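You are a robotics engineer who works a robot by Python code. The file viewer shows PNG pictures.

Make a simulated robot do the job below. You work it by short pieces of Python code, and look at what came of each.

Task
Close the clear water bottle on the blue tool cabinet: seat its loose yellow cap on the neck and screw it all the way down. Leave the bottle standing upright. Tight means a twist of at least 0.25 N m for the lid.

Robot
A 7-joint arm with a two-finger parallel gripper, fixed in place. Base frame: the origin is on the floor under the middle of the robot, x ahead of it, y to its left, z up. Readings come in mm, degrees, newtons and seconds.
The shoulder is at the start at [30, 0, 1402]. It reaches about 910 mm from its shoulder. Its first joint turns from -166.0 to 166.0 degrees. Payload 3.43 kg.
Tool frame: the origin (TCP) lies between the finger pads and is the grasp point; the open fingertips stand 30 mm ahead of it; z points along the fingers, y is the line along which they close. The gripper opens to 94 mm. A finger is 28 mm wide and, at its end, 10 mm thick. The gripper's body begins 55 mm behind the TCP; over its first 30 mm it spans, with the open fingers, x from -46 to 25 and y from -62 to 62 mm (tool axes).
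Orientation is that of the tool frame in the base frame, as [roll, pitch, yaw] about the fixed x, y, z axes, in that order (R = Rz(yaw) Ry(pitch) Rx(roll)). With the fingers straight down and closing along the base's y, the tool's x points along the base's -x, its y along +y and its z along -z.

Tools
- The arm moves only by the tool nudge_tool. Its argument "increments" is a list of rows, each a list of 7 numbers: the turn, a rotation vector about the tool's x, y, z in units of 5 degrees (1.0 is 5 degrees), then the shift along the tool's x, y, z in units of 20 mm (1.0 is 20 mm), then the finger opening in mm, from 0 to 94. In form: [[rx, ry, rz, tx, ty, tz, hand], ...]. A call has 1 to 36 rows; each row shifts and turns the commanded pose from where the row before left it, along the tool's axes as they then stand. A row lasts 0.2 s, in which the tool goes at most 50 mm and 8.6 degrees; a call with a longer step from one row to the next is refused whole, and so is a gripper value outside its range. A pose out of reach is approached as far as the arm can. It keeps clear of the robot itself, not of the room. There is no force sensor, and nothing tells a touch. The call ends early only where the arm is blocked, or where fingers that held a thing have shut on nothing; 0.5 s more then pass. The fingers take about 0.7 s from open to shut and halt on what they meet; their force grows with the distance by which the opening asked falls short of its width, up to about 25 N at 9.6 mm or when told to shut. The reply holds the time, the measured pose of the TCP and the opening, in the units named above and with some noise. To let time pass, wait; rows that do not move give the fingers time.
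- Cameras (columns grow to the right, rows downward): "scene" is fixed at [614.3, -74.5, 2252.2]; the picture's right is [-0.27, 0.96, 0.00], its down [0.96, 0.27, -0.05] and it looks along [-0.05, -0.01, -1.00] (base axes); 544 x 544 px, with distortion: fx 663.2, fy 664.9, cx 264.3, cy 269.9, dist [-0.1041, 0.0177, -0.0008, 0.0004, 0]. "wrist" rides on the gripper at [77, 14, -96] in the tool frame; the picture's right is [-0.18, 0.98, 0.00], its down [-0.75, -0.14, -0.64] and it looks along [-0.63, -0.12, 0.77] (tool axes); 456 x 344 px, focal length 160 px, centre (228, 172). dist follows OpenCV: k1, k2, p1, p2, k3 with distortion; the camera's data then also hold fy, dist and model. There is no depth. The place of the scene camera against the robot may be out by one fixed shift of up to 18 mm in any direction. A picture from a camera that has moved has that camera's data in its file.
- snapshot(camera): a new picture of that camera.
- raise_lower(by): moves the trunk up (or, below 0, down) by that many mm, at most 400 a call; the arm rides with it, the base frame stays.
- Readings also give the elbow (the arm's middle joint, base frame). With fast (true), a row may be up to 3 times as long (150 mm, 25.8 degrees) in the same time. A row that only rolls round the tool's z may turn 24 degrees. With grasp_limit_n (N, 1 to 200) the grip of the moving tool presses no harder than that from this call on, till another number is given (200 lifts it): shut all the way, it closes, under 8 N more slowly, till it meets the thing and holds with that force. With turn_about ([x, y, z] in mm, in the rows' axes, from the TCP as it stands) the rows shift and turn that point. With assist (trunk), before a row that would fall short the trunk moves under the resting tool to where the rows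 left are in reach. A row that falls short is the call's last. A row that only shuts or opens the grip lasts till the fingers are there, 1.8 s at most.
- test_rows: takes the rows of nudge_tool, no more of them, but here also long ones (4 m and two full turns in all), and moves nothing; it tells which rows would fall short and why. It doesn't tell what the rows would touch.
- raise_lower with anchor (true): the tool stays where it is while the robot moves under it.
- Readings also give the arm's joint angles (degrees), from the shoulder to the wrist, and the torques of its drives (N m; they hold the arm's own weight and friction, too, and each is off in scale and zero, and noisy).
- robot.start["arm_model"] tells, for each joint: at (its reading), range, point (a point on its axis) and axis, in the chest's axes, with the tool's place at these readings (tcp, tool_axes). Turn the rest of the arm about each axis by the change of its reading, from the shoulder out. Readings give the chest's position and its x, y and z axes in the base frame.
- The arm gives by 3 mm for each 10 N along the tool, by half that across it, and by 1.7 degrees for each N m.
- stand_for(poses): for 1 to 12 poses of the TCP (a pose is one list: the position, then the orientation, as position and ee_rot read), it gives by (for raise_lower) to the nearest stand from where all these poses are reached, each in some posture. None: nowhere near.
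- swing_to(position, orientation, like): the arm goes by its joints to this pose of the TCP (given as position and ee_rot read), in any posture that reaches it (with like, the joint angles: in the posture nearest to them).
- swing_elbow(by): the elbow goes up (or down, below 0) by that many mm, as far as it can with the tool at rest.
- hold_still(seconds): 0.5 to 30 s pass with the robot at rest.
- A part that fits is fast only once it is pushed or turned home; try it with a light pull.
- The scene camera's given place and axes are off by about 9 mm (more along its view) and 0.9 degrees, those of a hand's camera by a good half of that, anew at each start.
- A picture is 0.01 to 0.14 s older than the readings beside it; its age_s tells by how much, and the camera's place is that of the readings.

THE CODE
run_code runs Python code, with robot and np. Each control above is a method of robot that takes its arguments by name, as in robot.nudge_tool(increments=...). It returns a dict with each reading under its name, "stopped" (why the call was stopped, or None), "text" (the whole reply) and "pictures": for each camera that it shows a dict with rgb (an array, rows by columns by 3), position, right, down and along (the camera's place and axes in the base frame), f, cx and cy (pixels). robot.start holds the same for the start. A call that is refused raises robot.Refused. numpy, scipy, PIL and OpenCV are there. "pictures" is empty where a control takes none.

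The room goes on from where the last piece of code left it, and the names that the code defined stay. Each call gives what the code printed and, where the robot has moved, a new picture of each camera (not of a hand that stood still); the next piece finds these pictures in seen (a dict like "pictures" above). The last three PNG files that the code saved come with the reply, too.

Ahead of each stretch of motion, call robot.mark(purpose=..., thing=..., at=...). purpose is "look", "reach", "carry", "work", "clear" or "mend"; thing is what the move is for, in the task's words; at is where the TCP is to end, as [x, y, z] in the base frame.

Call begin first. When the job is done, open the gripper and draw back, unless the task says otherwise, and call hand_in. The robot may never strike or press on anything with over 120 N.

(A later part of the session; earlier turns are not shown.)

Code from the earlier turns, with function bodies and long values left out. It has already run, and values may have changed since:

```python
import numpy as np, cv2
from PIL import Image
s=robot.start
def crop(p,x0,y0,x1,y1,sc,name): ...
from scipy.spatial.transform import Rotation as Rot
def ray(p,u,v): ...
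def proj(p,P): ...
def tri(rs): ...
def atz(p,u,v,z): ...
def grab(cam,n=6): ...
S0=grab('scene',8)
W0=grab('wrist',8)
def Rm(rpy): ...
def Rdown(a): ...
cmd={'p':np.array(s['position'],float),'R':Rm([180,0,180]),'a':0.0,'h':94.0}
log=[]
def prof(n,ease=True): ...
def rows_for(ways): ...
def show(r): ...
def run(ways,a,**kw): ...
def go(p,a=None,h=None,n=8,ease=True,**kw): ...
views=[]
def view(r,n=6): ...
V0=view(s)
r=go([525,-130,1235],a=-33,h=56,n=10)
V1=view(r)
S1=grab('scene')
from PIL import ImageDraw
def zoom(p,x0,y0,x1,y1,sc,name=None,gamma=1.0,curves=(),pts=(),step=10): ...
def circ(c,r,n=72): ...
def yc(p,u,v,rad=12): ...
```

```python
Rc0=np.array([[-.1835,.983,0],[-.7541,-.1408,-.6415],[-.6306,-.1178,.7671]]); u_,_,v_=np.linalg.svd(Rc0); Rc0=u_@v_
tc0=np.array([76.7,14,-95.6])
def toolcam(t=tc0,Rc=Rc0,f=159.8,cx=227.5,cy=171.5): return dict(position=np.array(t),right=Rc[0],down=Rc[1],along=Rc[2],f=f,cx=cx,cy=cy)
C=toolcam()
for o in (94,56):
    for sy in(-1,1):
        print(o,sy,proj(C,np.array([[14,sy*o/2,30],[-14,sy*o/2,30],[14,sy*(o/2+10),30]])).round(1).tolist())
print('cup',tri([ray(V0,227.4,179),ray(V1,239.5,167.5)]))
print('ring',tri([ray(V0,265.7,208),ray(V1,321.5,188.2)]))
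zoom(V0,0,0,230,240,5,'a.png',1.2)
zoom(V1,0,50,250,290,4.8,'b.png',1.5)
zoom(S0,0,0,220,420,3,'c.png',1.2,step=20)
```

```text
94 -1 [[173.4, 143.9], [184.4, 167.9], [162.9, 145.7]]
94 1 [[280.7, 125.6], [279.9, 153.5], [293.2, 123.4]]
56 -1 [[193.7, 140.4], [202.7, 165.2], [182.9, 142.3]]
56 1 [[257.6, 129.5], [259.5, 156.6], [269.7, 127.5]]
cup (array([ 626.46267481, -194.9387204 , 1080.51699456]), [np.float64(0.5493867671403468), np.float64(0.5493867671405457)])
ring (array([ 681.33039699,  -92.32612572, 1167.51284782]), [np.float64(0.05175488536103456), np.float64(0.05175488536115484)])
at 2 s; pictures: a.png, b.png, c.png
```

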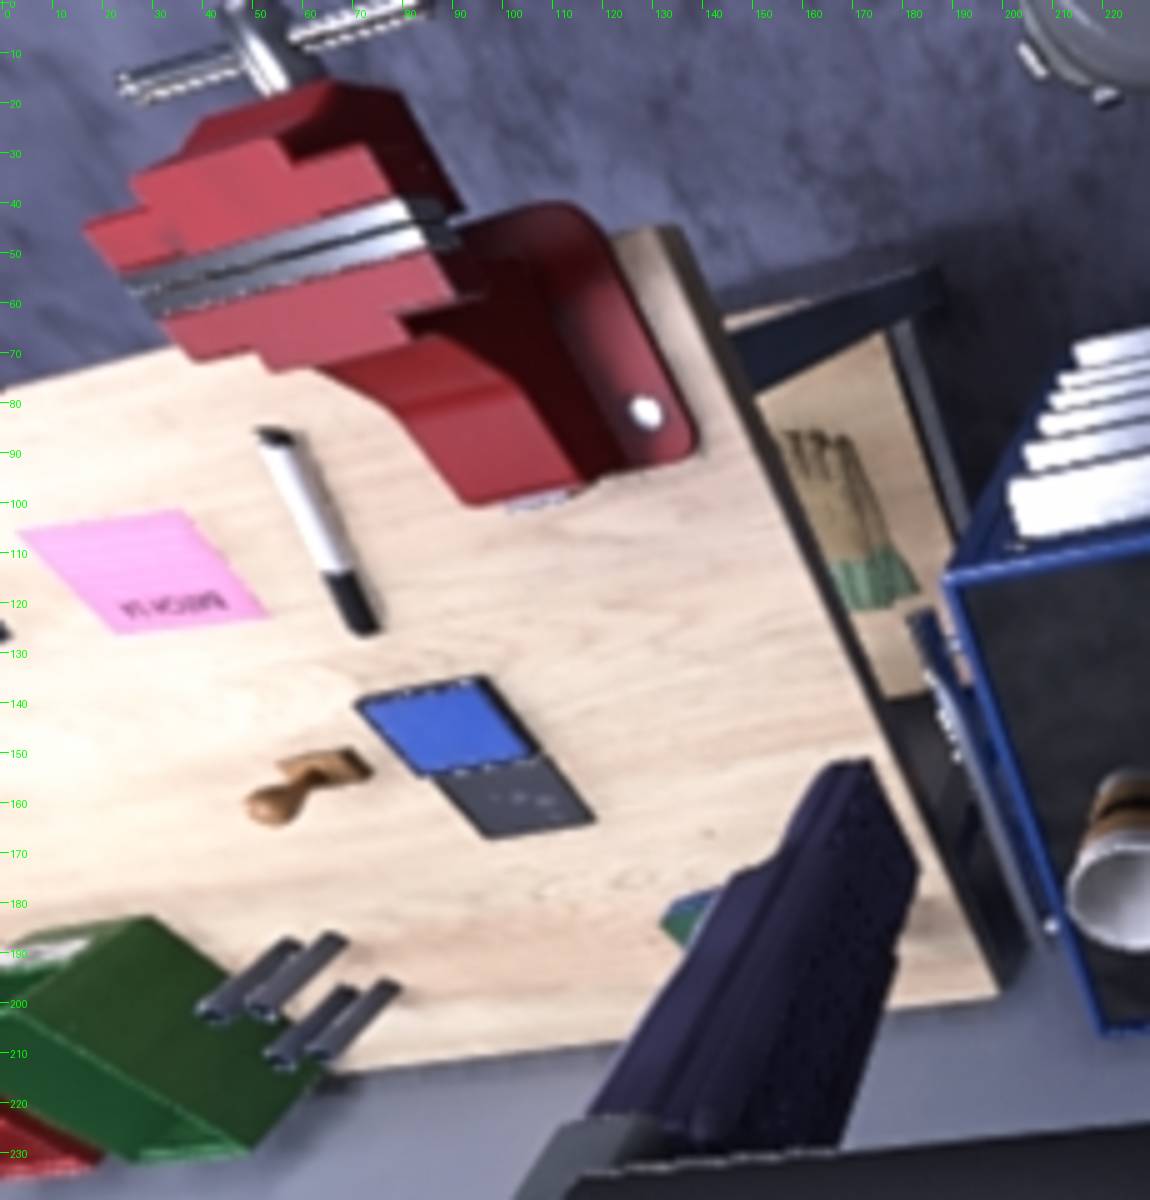

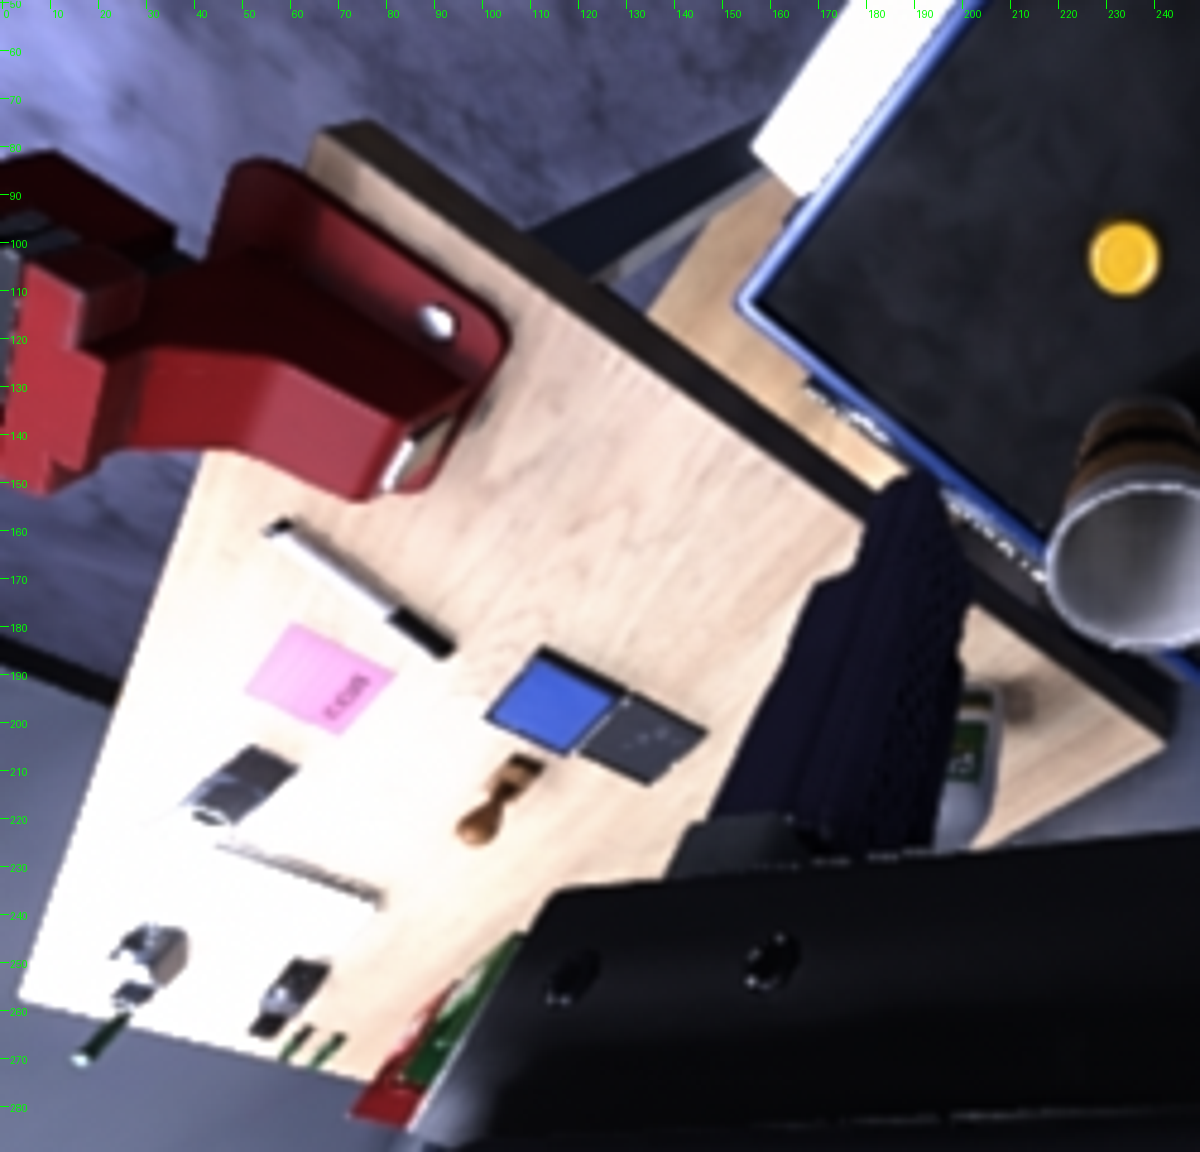

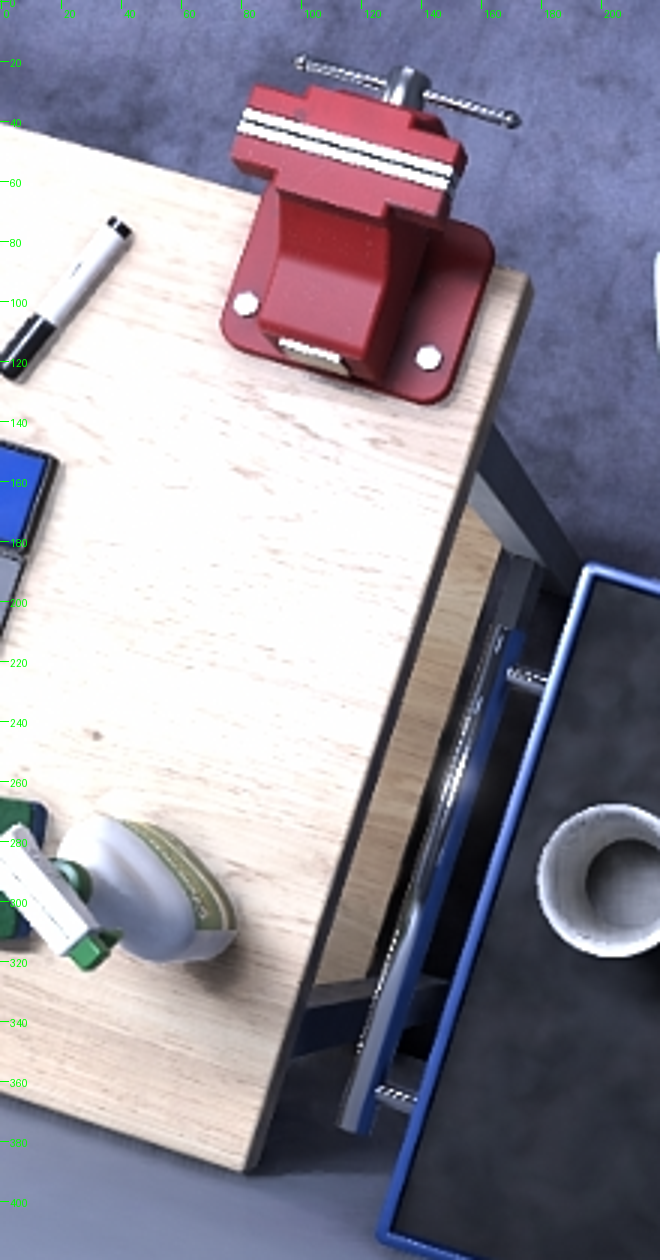

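```python
for z in (1180,1160,1140,1100,1060):
    R=Rdown(-38);T=np.array([547,-135,z]);
    print(z,proj(C,(np.array([[681,-92,1183],[681,-92,970],[551,-137,980]])-T)@R).round(0).tolist())
zoom(V0,280,50,456,200,6.5,'a.png',.8)
zoom(V1,290,0,400,140,7,'b.png',.8)
zoom(S0,295,270,544,525,4.5,'c.png',.8,step=20)
```

```text
1180 [[359.0, 216.0], [292.0, 125.0], [229.0, 99.0]]
1160 [[373.0, 235.0], [295.0, 130.0], [229.0, 103.0]]
1140 [[391.0, 259.0], [299.0, 134.0], [229.0, 107.0]]
1100 [[443.0, 330.0], [307.0, 146.0], [229.0, 116.0]]
1060 [[544.0, 467.0], [318.0, 160.0], [229.0, 129.0]]
at 2 s; pictures: a.png, b.png, c.png
```

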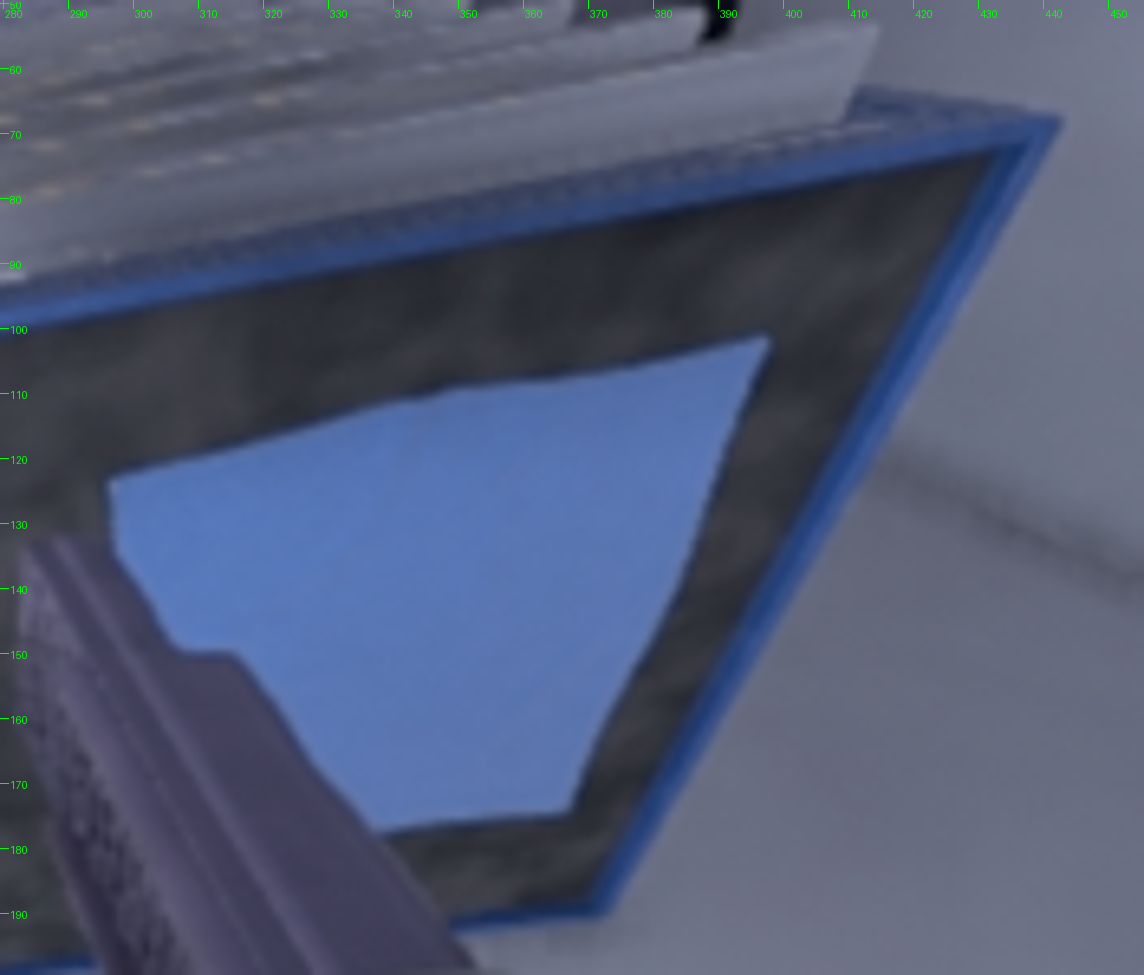

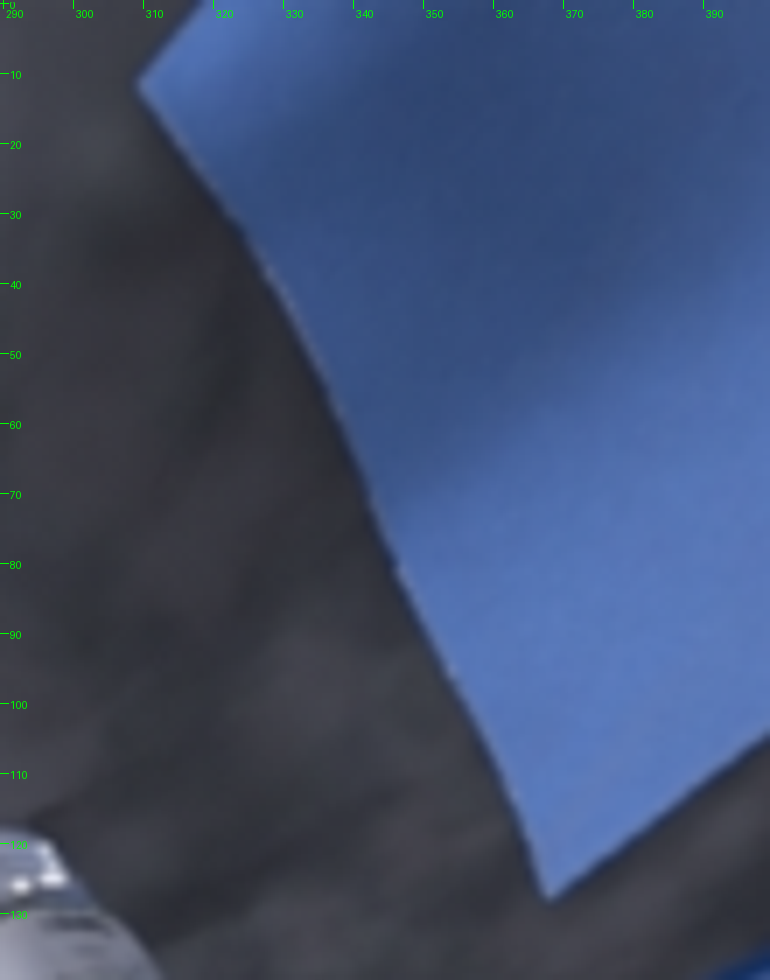

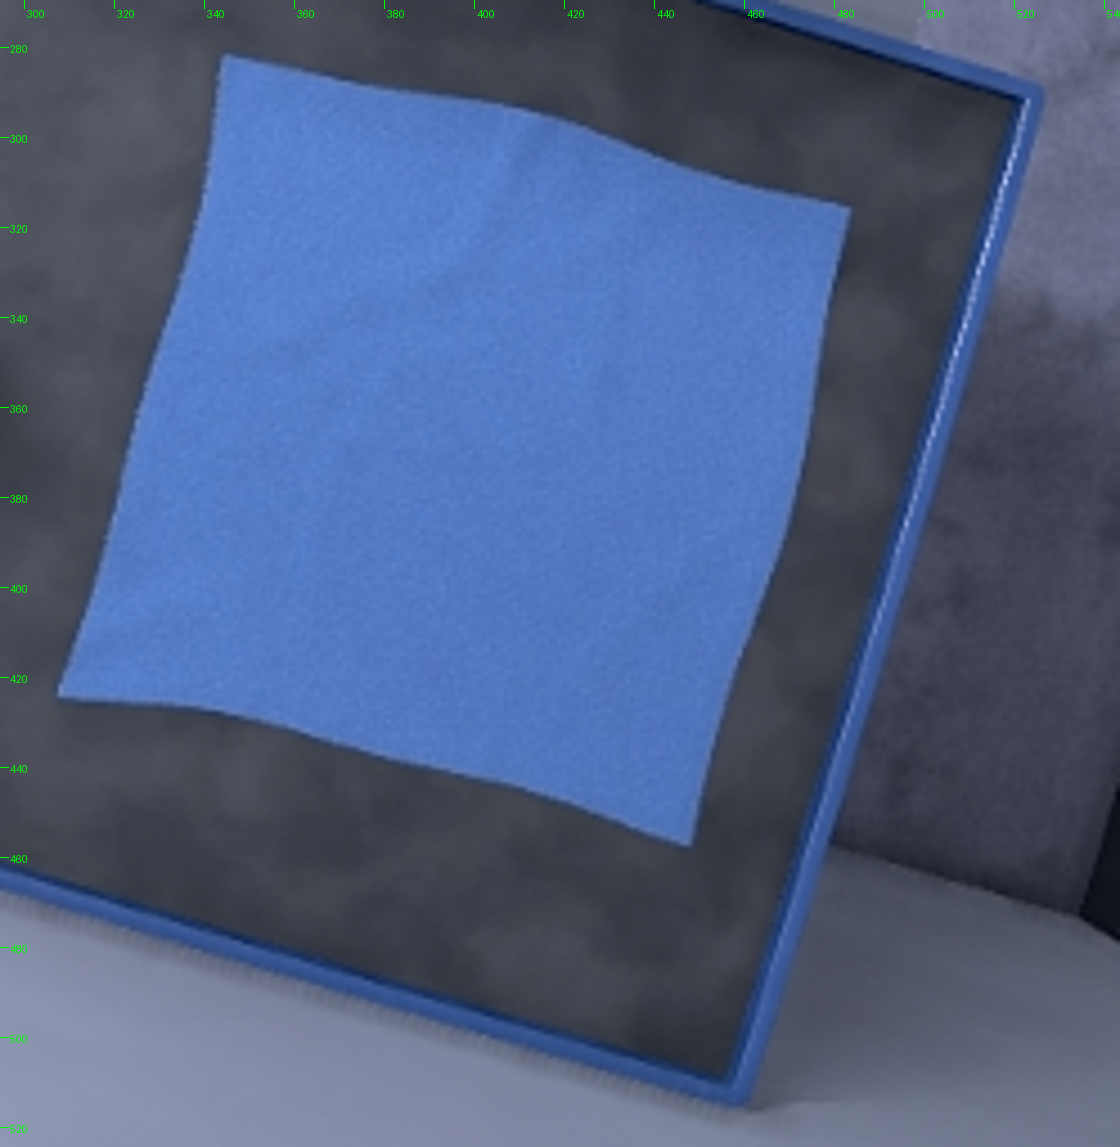

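```python
from scipy.optimize import least_squares
obs={
'bolt':{0:(128.9,81.9),1:(90.7,116.3),'S':(142.2,118.5)},
'benchfar':{0:(199.5,198.3),1:(242.5,204.7),'S':(82,389.5)},
'n1':{0:(36,101.3),1:(60.5,179.2)},'n2':{0:(53.5,122.5),1:(81.8,189.5)},'n3':{0:(22.5,126),1:(70.5,202.5)},'n4':{0:(2.5,105.7),1:(50.3,193.3)},
'l1':{0:(118.7,163.8),1:(147.3,202)},'l2':{0:(96.8,167.3),1:(134.5,213)},'l3':{0:(70.2,139.5),1:(100.2,198.7)},
'knob':{0:(54.3,160.5),1:(98.8,221.5)},
'NL':{0:(189.5,115.2),1:(154.3,112.5),'S':(196.7,189.5)},
'cap':{0:(240.4,139.3),1:(233.76,103.0),'S':(251.08,263.47)},
'cl1':{0:(296,123),1:(309,11.8),'S':(344,281.5)},
'cl2':{1:(368,128.6),'S':(307.3,424)},
'cl3':{0:(398,101),'S':(483.8,315.6)},
'cl4':{0:(367,174.8),'S':(448.2,457.5)},
'ring':{0:(265.7,208),1:(321.5,188.2),'S':(251.6,343.6)},
'cup':{0:(227.4,179.4),1:(239.5,168.5),'S':(204.2,292.9)},
}
flat=['cl1','cl2','cl3','cl4']
# finger tip corners: (sx, sy, opening, u, v)
fobs=[(1,-1,94,173.2,151.3),(-1,-1,94,183.2,173.2),(1,1,94,282.8,132.6),(1,-1,56,193.3,147.8),(-1,-1,56,202,170.3),(1,1,56,258.9,136)]
def BA(verbose=True,sf=0.7):
    names=list(obs); vi=sorted({k for o in obs.values() for k in o if k!='S'})
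    def cams(x):
        t=tc0+x[0:3];Rc=Rc0@Rot.from_rotvec(np.radians(x[3:6])).as_matrix().T
        Ct=toolcam(t,Rc,159.8+x[12])
        Rs=Rot.from_rotvec(np.radians(x[9:12])).as_matrix()
        cs={'S':dict(position=S0['position']+x[6:9],right=Rs@S0['right'],down=Rs@S0['down'],along=Rs@S0['along'],f=S0['f'],fy=S0['fy'],cx=S0['cx']-.5,cy=S0['cy']-.5,dist=S0['dist'])}
        for j,i in enumerate(vi):
            e=x[16+6*j:22+6*j];V=views[i]
            R=Rot.from_rotvec(np.radians(e[3:])).as_matrix()@V['R']
            cs[i]=toolcam(V['tcp']+e[:3]+R@t,Rc@R.T,Ct['f'])
        return Ct,cs
    n0=16+6*len(vi)
    x0=np.zeros(n0); Ct,cs=cams(x0)
    P0=np.array([tri([ray(cs[k],*uv) for k,uv in obs[n].items()])[0] for n in names])
    def res(x):
        Ct,cs=cams(x);P=x[n0:].reshape(-1,3);r=[]
        for k in cs:
            idx=[i for i,n in enumerate(names) if k in obs[n]]
            r.append(((proj(cs[k],P[idx])-np.array([obs[names[i]][k] for i in idx]))/0.4).ravel())
        F=np.array([[sx*(13+x[13]),sy*(o/2+x[14]),30+x[15]] for sx,sy,o,_,_ in fobs])
        r.append(((proj(Ct,F)-np.array([f[3:] for f in fobs]))/sf).ravel())
        z=np.array([P[names.index(n),2] for n in flat]); r.append((z-z.mean())/1.0)
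        r+= [x[0:3]/3.5,x[3:6]/.4,x[6:9]/10,x[9:12]/.7,[x[12]/.5,x[13]/1,x[14]/1,x[15]/1]]
        for j in range(len(vi)): e=x[16+6*j:22+6*j]; r+=[e[:3]/.35,e[3:]/.08]
        return np.concatenate(r)
    sol=least_squares(res,np.concatenate([x0,P0.ravel()]),loss='soft_l1',f_scale=1.5)
    x=sol.x;sd=np.sqrt(np.diag(np.linalg.inv(sol.jac.T@sol.jac)))
    Ct,cs=cams(x);P=dict(zip(names,x[n0:].reshape(-1,3)))
    if verbose:
        print('cost',sol.cost,'x',x[:16].round(2),'\nsd',sd[:16].round(2))
        for i,n in enumerate(names): print(n,P[n].round(1),sd[n0+3*i:n0+3*i+3].round(1),{k:(proj(cs[k],P[n])[0]-uv).round(1).tolist() for k,uv in obs[n].items()})
    return Ct,cs,P
Ct,cs,P=BA()
```

```text
cost 13.2954061007988 x [ 1.52  1.99  5.28  0.59  0.42  0.44 -1.7  -8.21 -1.47 -0.52 -0.15  0.66
 -0.18 -0.03  0.39 -0.32] 
sd [1.39 0.63 2.05 0.24 0.21 0.28 7.38 5.7  6.38 0.28 0.34 0.31 0.47 0.39
 0.59 1.02]
bolt [ 326.2 -442.5  914.5] [2.1 2.4 4.2] {0: [-0.1, -0.1], 1: [-0.1, -0.1], 'S': [-0.0, 0.3]}
benchfar [ 894.6 -403.3  893.2] [3.4 3.5 5.4] {0: [-0.0, 0.2], 1: [0.2, -0.2], 'S': [-0.1, -0.1]}
n1 [ 321.3 -794.   896.3] [3.4 6.  6.3] {0: [-0.1, 0.2], 1: [-0.0, -0.3]}
n2 [ 393.8 -798.7  896.7] [3.4 6.4 6.4] {0: [0.0, -0.1], 1: [0.0, 0.1]}
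n3 [ 384.4 -931.3  892. ] [4.  8.2 7.2] {0: [0.0, -0.1], 1: [0.0, 0.1]}
n4 [ 310.8 -927.1  891.2] [4.  7.8 7.1] {0: [0.0, -0.1], 1: [0.0, 0.1]}
l1 [ 608.  -682.7  894.6] [3.9 6.9 6.9] {0: [0.0, -0.0], 1: [0.0, 0.0]}
l2 [ 603.8 -784.3  901.4] [4.2 7.9 7.1] {0: [-0.0, 0.0], 1: [-0.0, -0.0]}
l3 [ 462.7 -784.3  906.5] [3.5 6.6 6.4] {0: [-0.1, 0.2], 1: [-0.0, -0.3]}
knob [ 512.1 -858.   955.9] [3.9 7.4 6.2] {0: [0.0, -0.1], 1: [0.0, 0.1]}
NL [ 441.3 -283.3  963.3] [1.5 1.7 3.7] {0: [-0.3, 0.2], 1: [0.2, -0.1], 'S': [0.1, -0.2]}
cap [ 550.3 -139.6  965.3] [1.5 1.5 4.1] {0: [0.1, -0.1], 1: [0.1, 0.1], 'S': [-0.0, -0.1]}
cl1 [531.8  43.6 958.1] [1.9 2.  4.4] {0: [0.5, 0.3], 1: [0.0, 0.0], 'S': [-0.1, -0.3]}
cl2 [817.6  53.  958.9] [3.3 2.6 4.3] {1: [0.0, -0.4], 'S': [-0.3, 0.1]}
cl3 [517.9 327.  958.3] [3.2 3.9 4.5] {0: [-0.0, 0.3], 'S': [0.1, -0.2]}
cl4 [803.6 336.4 959. ] [4.3 4.2 4.5] {0: [-0.1, -0.5], 'S': [-0.0, 0.1]}
ring [ 685.8  -92.6 1156.4] [2.1 1.5 2.6] {0: [0.5, 0.3], 1: [-0.2, -0.1], 'S': [0.0, 0.0]}
cup [ 629.7 -199.8 1068.4] [1.7 1.5 3.1] {0: [-0.2, -0.2], 1: [-0.1, 0.2], 'S': [0.2, 0.2]}
at 2 s; pictures: none, as the robot has not moved
```

```python
robot.mark(purpose='reach',thing='yellow cap',at=[550,-140,990])
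r=go([549.5,-139.5,1055],a=-37,h=46,n=8)
V2=view(r); S2=grab('scene')
zoom(V2,0,0,456,344,2.5,'b.png',.8,step=20);zoom(V2,170,90,300,230,8,'a.png',.7);zoom(S2,150,150,330,380,5,'c.png',.7)
```

```text
cmd [ 549.5 -139.5 1055. ] -37
{'t': 4.7, 'position': [549.7, -139.6, 1054.8], 'ee_rot': [-179.8, 0.2, 142.9], 'opening': 46.0, 'joint angles': [11.2, 62.9, -5.4, 88.1, 9.5, 29.4, 15.0], 'joint torques': [-1.02, -24.05, -0.86, -5.55, -0.03, -0.04, 0.15], 'chest position': [0.4, -0.3, 1401.0], 'stopped': None}
at 5 s; pictures: scene, wrist, b.png, a.png, c.png
```

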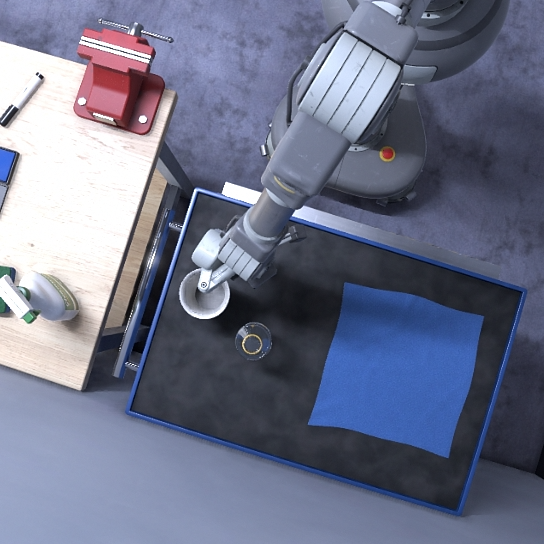

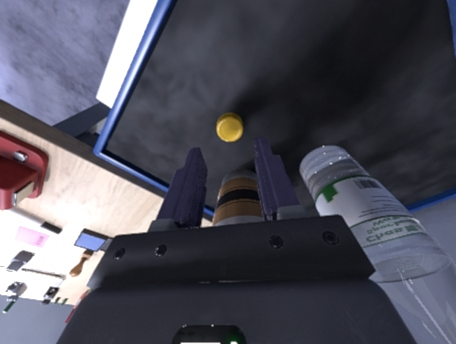

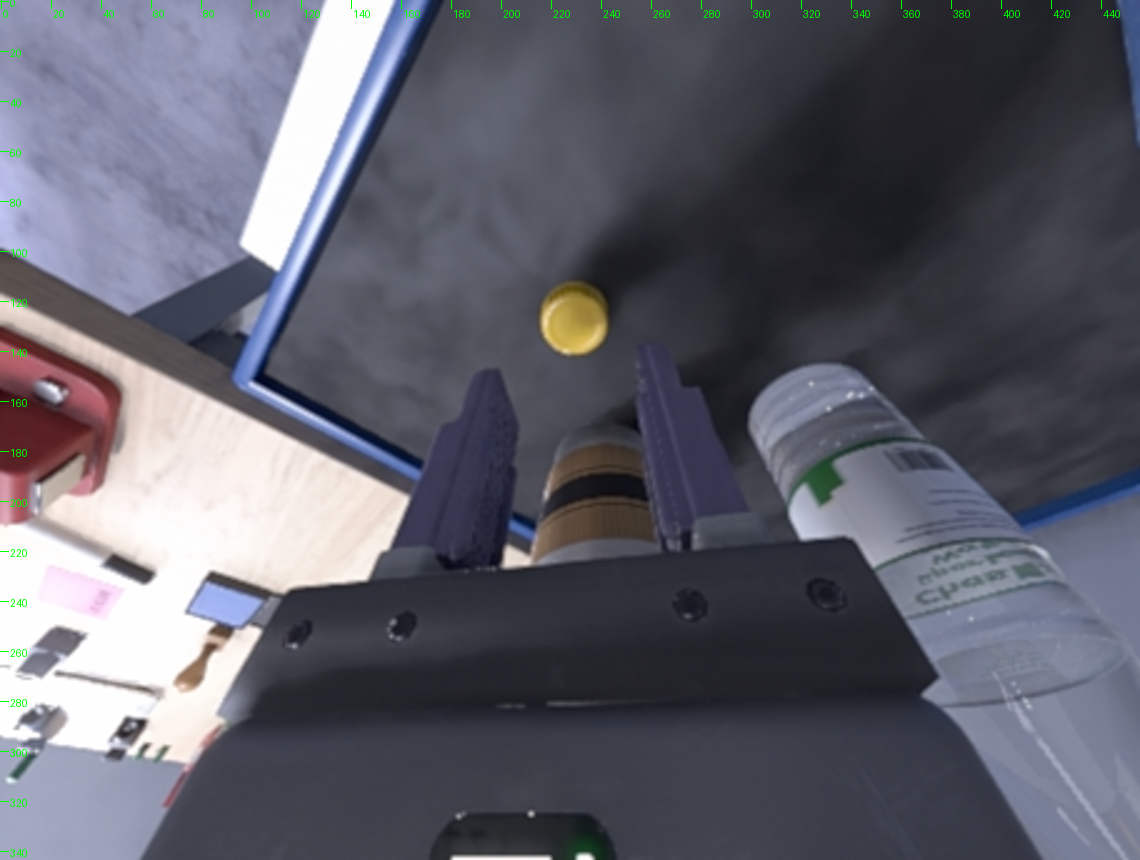

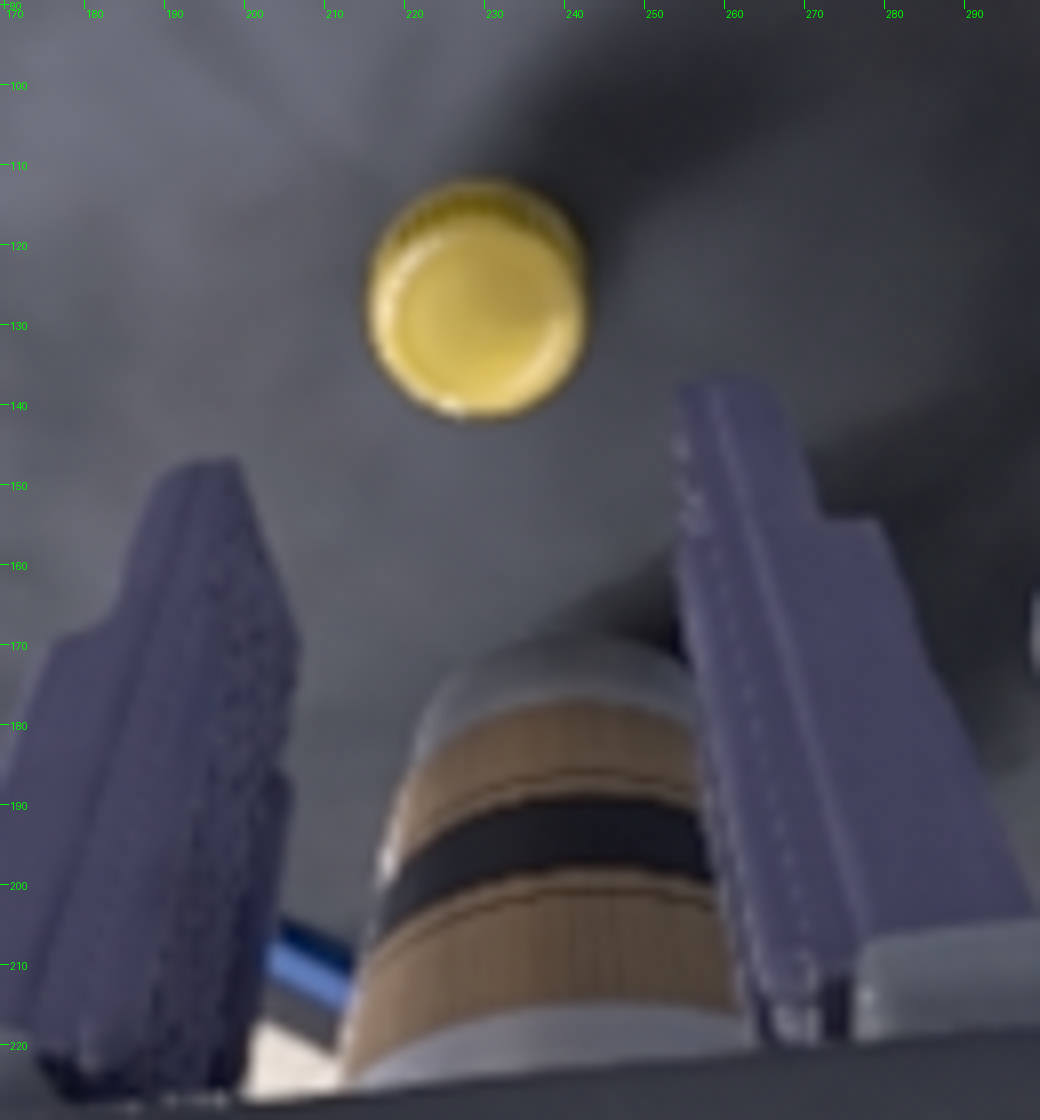

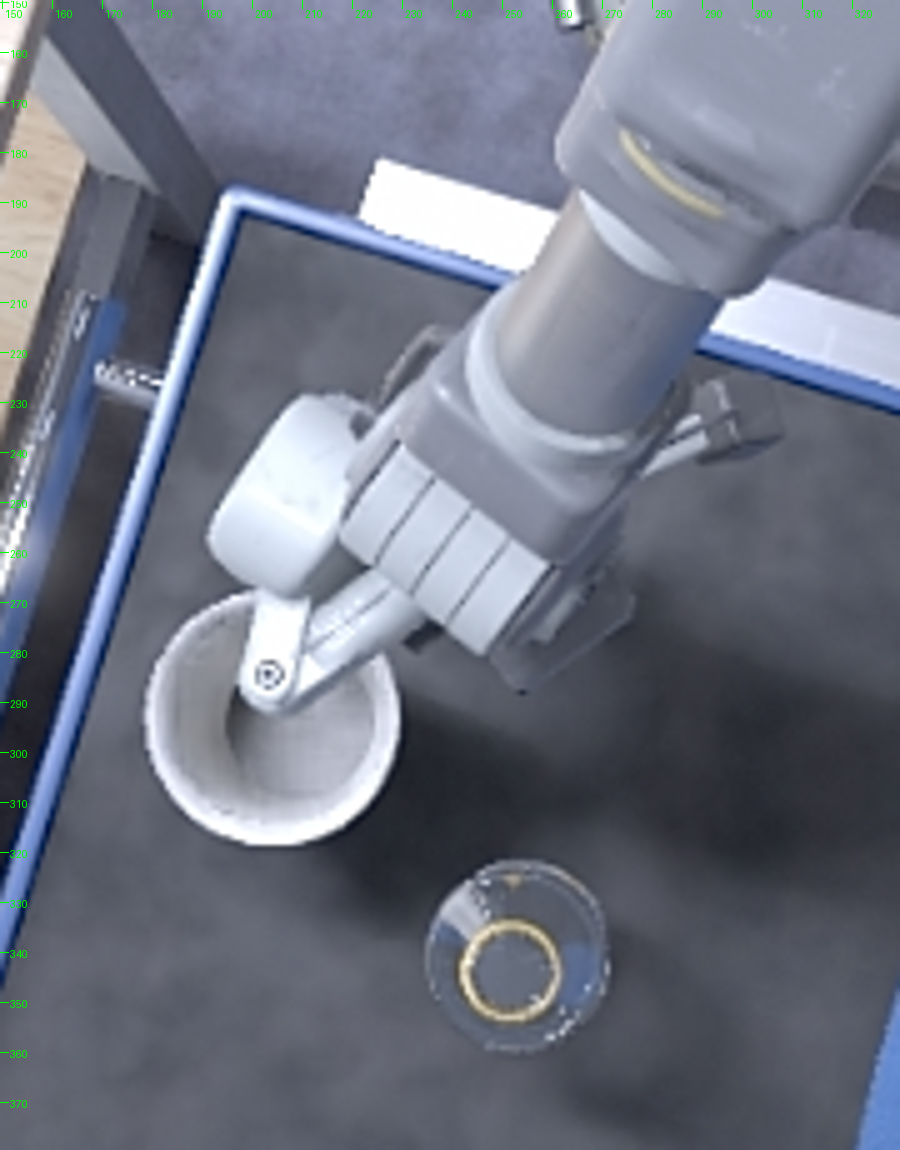

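```python
def toolray(cs,V,uv):
    o,d=ray(cs['S'],*uv); return V['R'].T@(o-V['tcp']),V['R'].T@d
print('hinge bolt',tri([toolray(cs,V0,(258.1,148.3)),toolray(cs,V1,(204.2,267.9)),toolray(cs,V2,(203.2,284.6))]))
zoom(S0,210,70,335,170,8,'a.png',1.2)
zoom(V2,0,80,130,300,5.5,'b.png',1.4)
zoom(S1,180,180,330,290,7,'c.png',.8)
print(yc(V2,229,127,22))
```

```text
hinge bolt (array([ -84.24383543,   -2.06297551, -152.63154221]), [np.float64(1.590462029861353), np.float64(1.2461820936701513), np.float64(0.4094456325140868)])
(np.float64(228.78830907813088), np.float64(128.5334966059858), np.float64(486.15000000000003))
at 5 s; pictures: a.png, b.png, c.png
```

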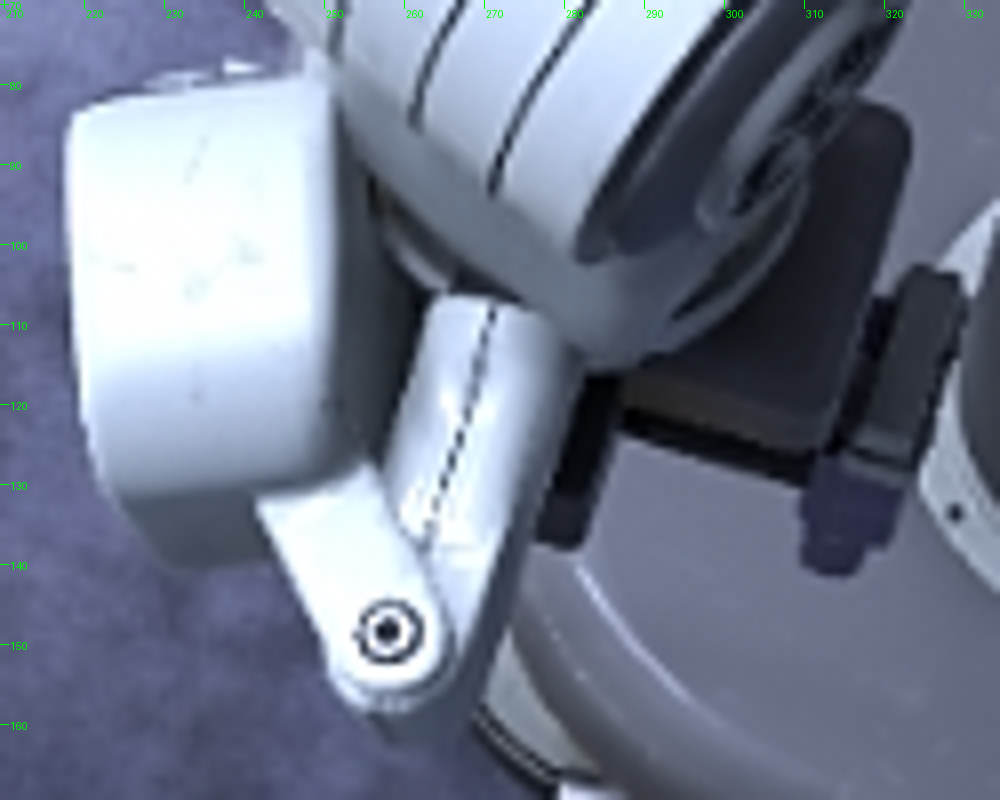

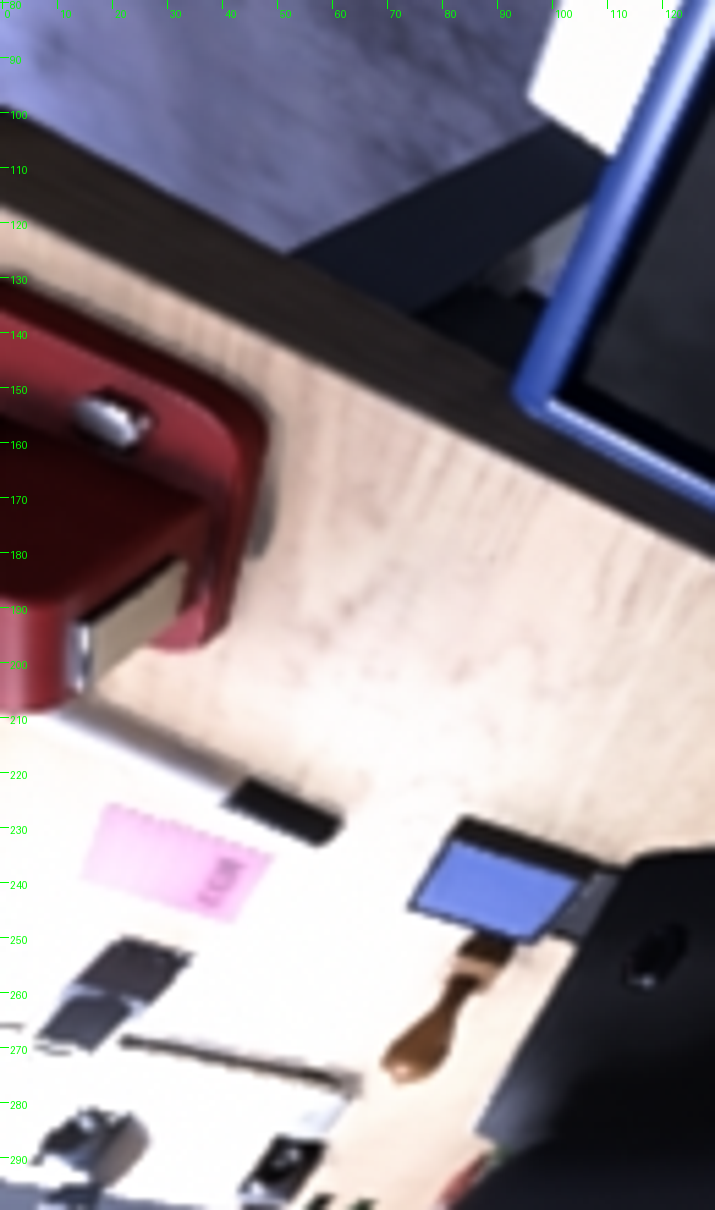

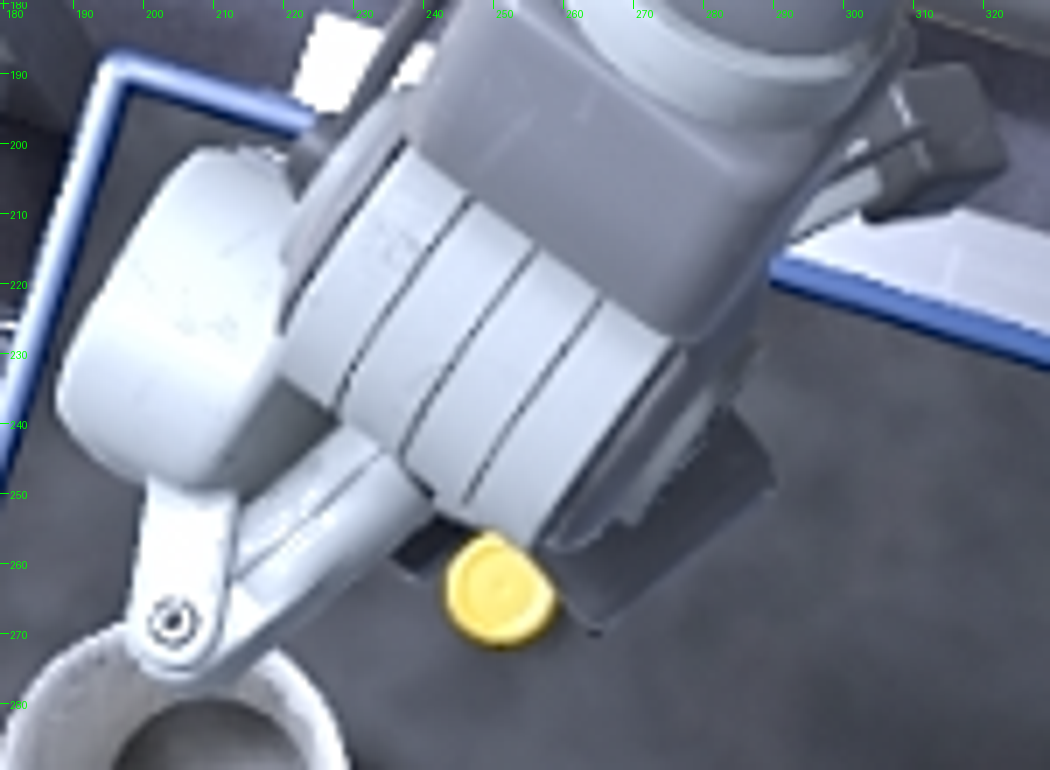

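```python
for k,uv in {'bolt':(19.3,156.6),'n1':(19,225.3),'n2':(49.8,235),'n3':(42,247.3),'n4':(13.8,238.8),'l3':(73.6,244.6),'knob':(75,271),'NL':(95,153.3),'cap':(229.2,126.9)}.items(): obs[k][2]=uv
fobs+=[(1,-1,46,199,146.6),(-1,-1,46,207,169.5),(1,1,46,253.5,137.2)]
Ct,cs,P=BA()
from scipy.ndimage import map_coordinates
def edge_pts(p,c,r0,r1,angs,img=None):
    a=p['rgbf']; g=(a[...,0]*.6+a[...,1]*.4) if img is None else img
    out=[];rr=np.arange(r0,r1,.1)
    for t in np.radians(angs):
        v=map_coordinates(g,[c[1]+rr*np.sin(t),c[0]+rr*np.cos(t)],order=3)
        d=-np.gradient(v); th=d.max()*.35
        pk=[i for i in range(1,len(d)-1) if d[i]>=d[i-1] and d[i]>=d[i+1] and d[i]>th]
        if pk: i=pk[-1]; out.append((c[0]+rr[i]*np.cos(t),c[1]+rr[i]*np.sin(t)))
    return np.array(out)
def hull(cam,c,r,z0,z1,ch=1.0):
    pts=np.vstack([circ([c[0],c[1],z0],r),circ([c[0],c[1],z1-np.sign(z1-z0)*ch],r),circ([c[0],c[1],z1],r-ch)])
    return cv2.convexHull(proj(cam,pts).astype(np.float32))[:,0]
def sdist(h,pts): return np.array([cv2.pointPolygonTest(h.astype(np.float32),(float(a),float(b)),True) for a,b in pts])
A=np.arange(0,360,10)
E={0:edge_pts(V0,obs['cap'][0],3,8,A),1:edge_pts(V1,obs['cap'][1],5,11,A),2:edge_pts(V2,obs['cap'][2],11,18,A),'S':edge_pts(S0,obs['cap']['S'],5,10.5,A)}
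def rs(x): return np.concatenate([sdist(hull(cs[k],x[:2],x[2],x[3],x[4]),E[k]) for k in E])
sol=least_squares(rs,[550,-140,15.5,957,972],diff_step=1e-4,loss='soft_l1',f_scale=.3);xc=sol.x;print(xc,np.std(sol.fun))
zoom(V2,205,105,255,150,18,'a.png',.7,curves=[proj(cs[2],circ([*xc[:2],z],xc[2])) for z in xc[3:]],pts=E[2])
```

```text
cost 25.556962192540055 x [ 1.94  2.27  5.48  0.71  0.22  0.5  -3.41 -5.9  -4.15 -0.67 -0.24  0.62
 -0.07  0.01  0.45 -0.36] 
sd [1.27 0.52 1.95 0.19 0.16 0.27 7.5  5.14 5.64 0.25 0.34 0.3  0.45 0.34
 0.49 1.03]
bolt [ 328.1 -442.   918.8] [1.9 1.9 2.6] {0: [-0.2, 0.2], 1: [-0.1, 0.3], 'S': [-0.1, 0.5], 2: [-0.1, -0.7]}
benchfar [ 893.7 -403.6  897.1] [2.9 3.4 4.6] {0: [-0.0, 0.1], 1: [0.3, -0.1], 'S': [-0.1, -0.1]}
n1 [ 322.3 -790.5  901.3] [3.2 3.9 3.8] {0: [-0.1, 0.1], 1: [-0.0, -0.4], 2: [0.1, 0.1]}
n2 [ 395.  -797.8  900.4] [3.2 4.1 3.8] {0: [-0.0, -0.1], 1: [0.2, 0.1], 2: [-0.1, -0.1]}
n3 [ 385.2 -925.1  899.2] [3.7 5.1 4.3] {0: [0.0, 0.0], 1: [-0.1, 0.1], 2: [0.0, -0.1]}
n4 [ 311.4 -917.6  899.5] [3.8 5.1 4.4] {0: [0.1, -0.3], 1: [-0.4, -0.1], 2: [0.4, 0.5]}
l1 [ 607.6 -680.7  899.8] [3.6 6.6 6. ] {0: [0.0, -0.1], 1: [0.0, 0.1]}
l2 [ 603.3 -781.4  907. ] [4.  7.4 5.9] {0: [-0.0, 0.0], 1: [-0.0, -0.0]}
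l3 [ 464.  -781.6  912.5] [3.1 4.3 3.8] {0: [-0.1, 0.6], 1: [0.1, -0.0], 2: [-0.2, -0.4]}
knob [ 512.3 -856.4  959.9] [3.5 4.6 3.7] {0: [-0.0, -0.1], 1: [0.2, 0.0], 2: [-0.0, 0.1]}
NL [ 442.6 -282.4  971.4] [1.1 1.5 2.2] {0: [-0.2, 0.9], 1: [-0.2, 0.7], 'S': [0.3, -0.3], 2: [0.1, -0.4]}
cap [ 550.9 -140.6  964.1] [1.1 1.2 3.2] {0: [0.1, -0.6], 1: [0.2, -0.2], 'S': [-0.0, 0.0], 2: [-0.1, 0.3]}
cl1 [532.4  41.9 958.8] [1.6 1.6 4.1] {0: [0.4, 0.2], 1: [0.1, 0.1], 'S': [-0.2, -0.4]}
cl2 [817.5  51.2 959.6] [2.9 2.2 4.1] {1: [0.1, -0.4], 'S': [-0.3, 0.1]}
cl3 [518.9 324.3 959.1] [3.  3.2 4.2] {0: [-0.0, 0.3], 'S': [0.1, -0.2]}
cl4 [803.6 333.8 959.9] [3.9 3.4 4.3] {0: [-0.2, -0.6], 'S': [0.0, 0.1]}
ring [ 685.6  -93.2 1157.2] [1.9 1.4 2.5] {0: [0.5, 0.1], 1: [-0.2, 0.0], 'S': [0.0, 0.1]}
cup [ 629.7 -200.3 1069.9] [1.4 1.4 2.9] {0: [-0.2, -0.3], 1: [-0.1, 0.2], 'S': [0.2, 0.1]}
[ 550.80847412 -140.62228987   14.98824575  956.75771982  972.72345553] 0.5374299145690613
at 5 s; pictures: a.png
```

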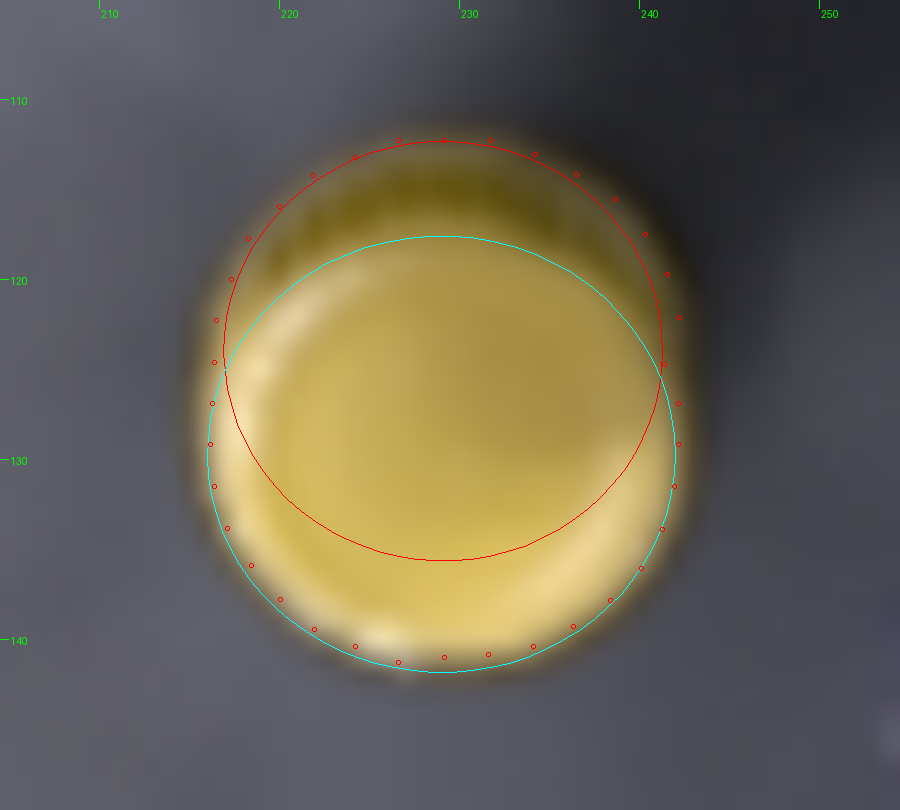

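```python
r=go([550.8,-140.6,995],n=5)
V3=view(r); S3=grab('scene')
def camof(V,Ct): return toolcam(V['tcp']+V['R']@Ct['position'],np.array([Ct['right'],Ct['down'],Ct['along']])@V['R'].T,Ct['f'])
c3=camof(V3,Ct)
zoom(V3,0,0,456,344,2.5,'b.png',.8,step=20);zoom(V3,180,115,290,205,10,'a.png',.6,curves=[proj(c3,circ([*xc[:2],z],xc[2])) for z in xc[3:]]);zoom(S3,150,210,330,380,6,'c.png',.7)
```

```text
cmd [ 550.8 -140.6  995. ] -37
{'t': 6.1, 'position': [551.4, -140.2, 995.6], 'ee_rot': [-179.9, 0.2, 143.0], 'opening': 46.0, 'joint angles': [11.8, 71.1, -4.8, 82.6, 9.9, 26.5, 14.8], 'joint torques': [-0.91, -23.79, -0.91, -5.18, -0.03, -0.13, 0.11], 'chest position': [0.5, -0.3, 1401.0], 'stopped': None}
at 6 s; pictures: scene, wrist, b.png, a.png, c.png
```

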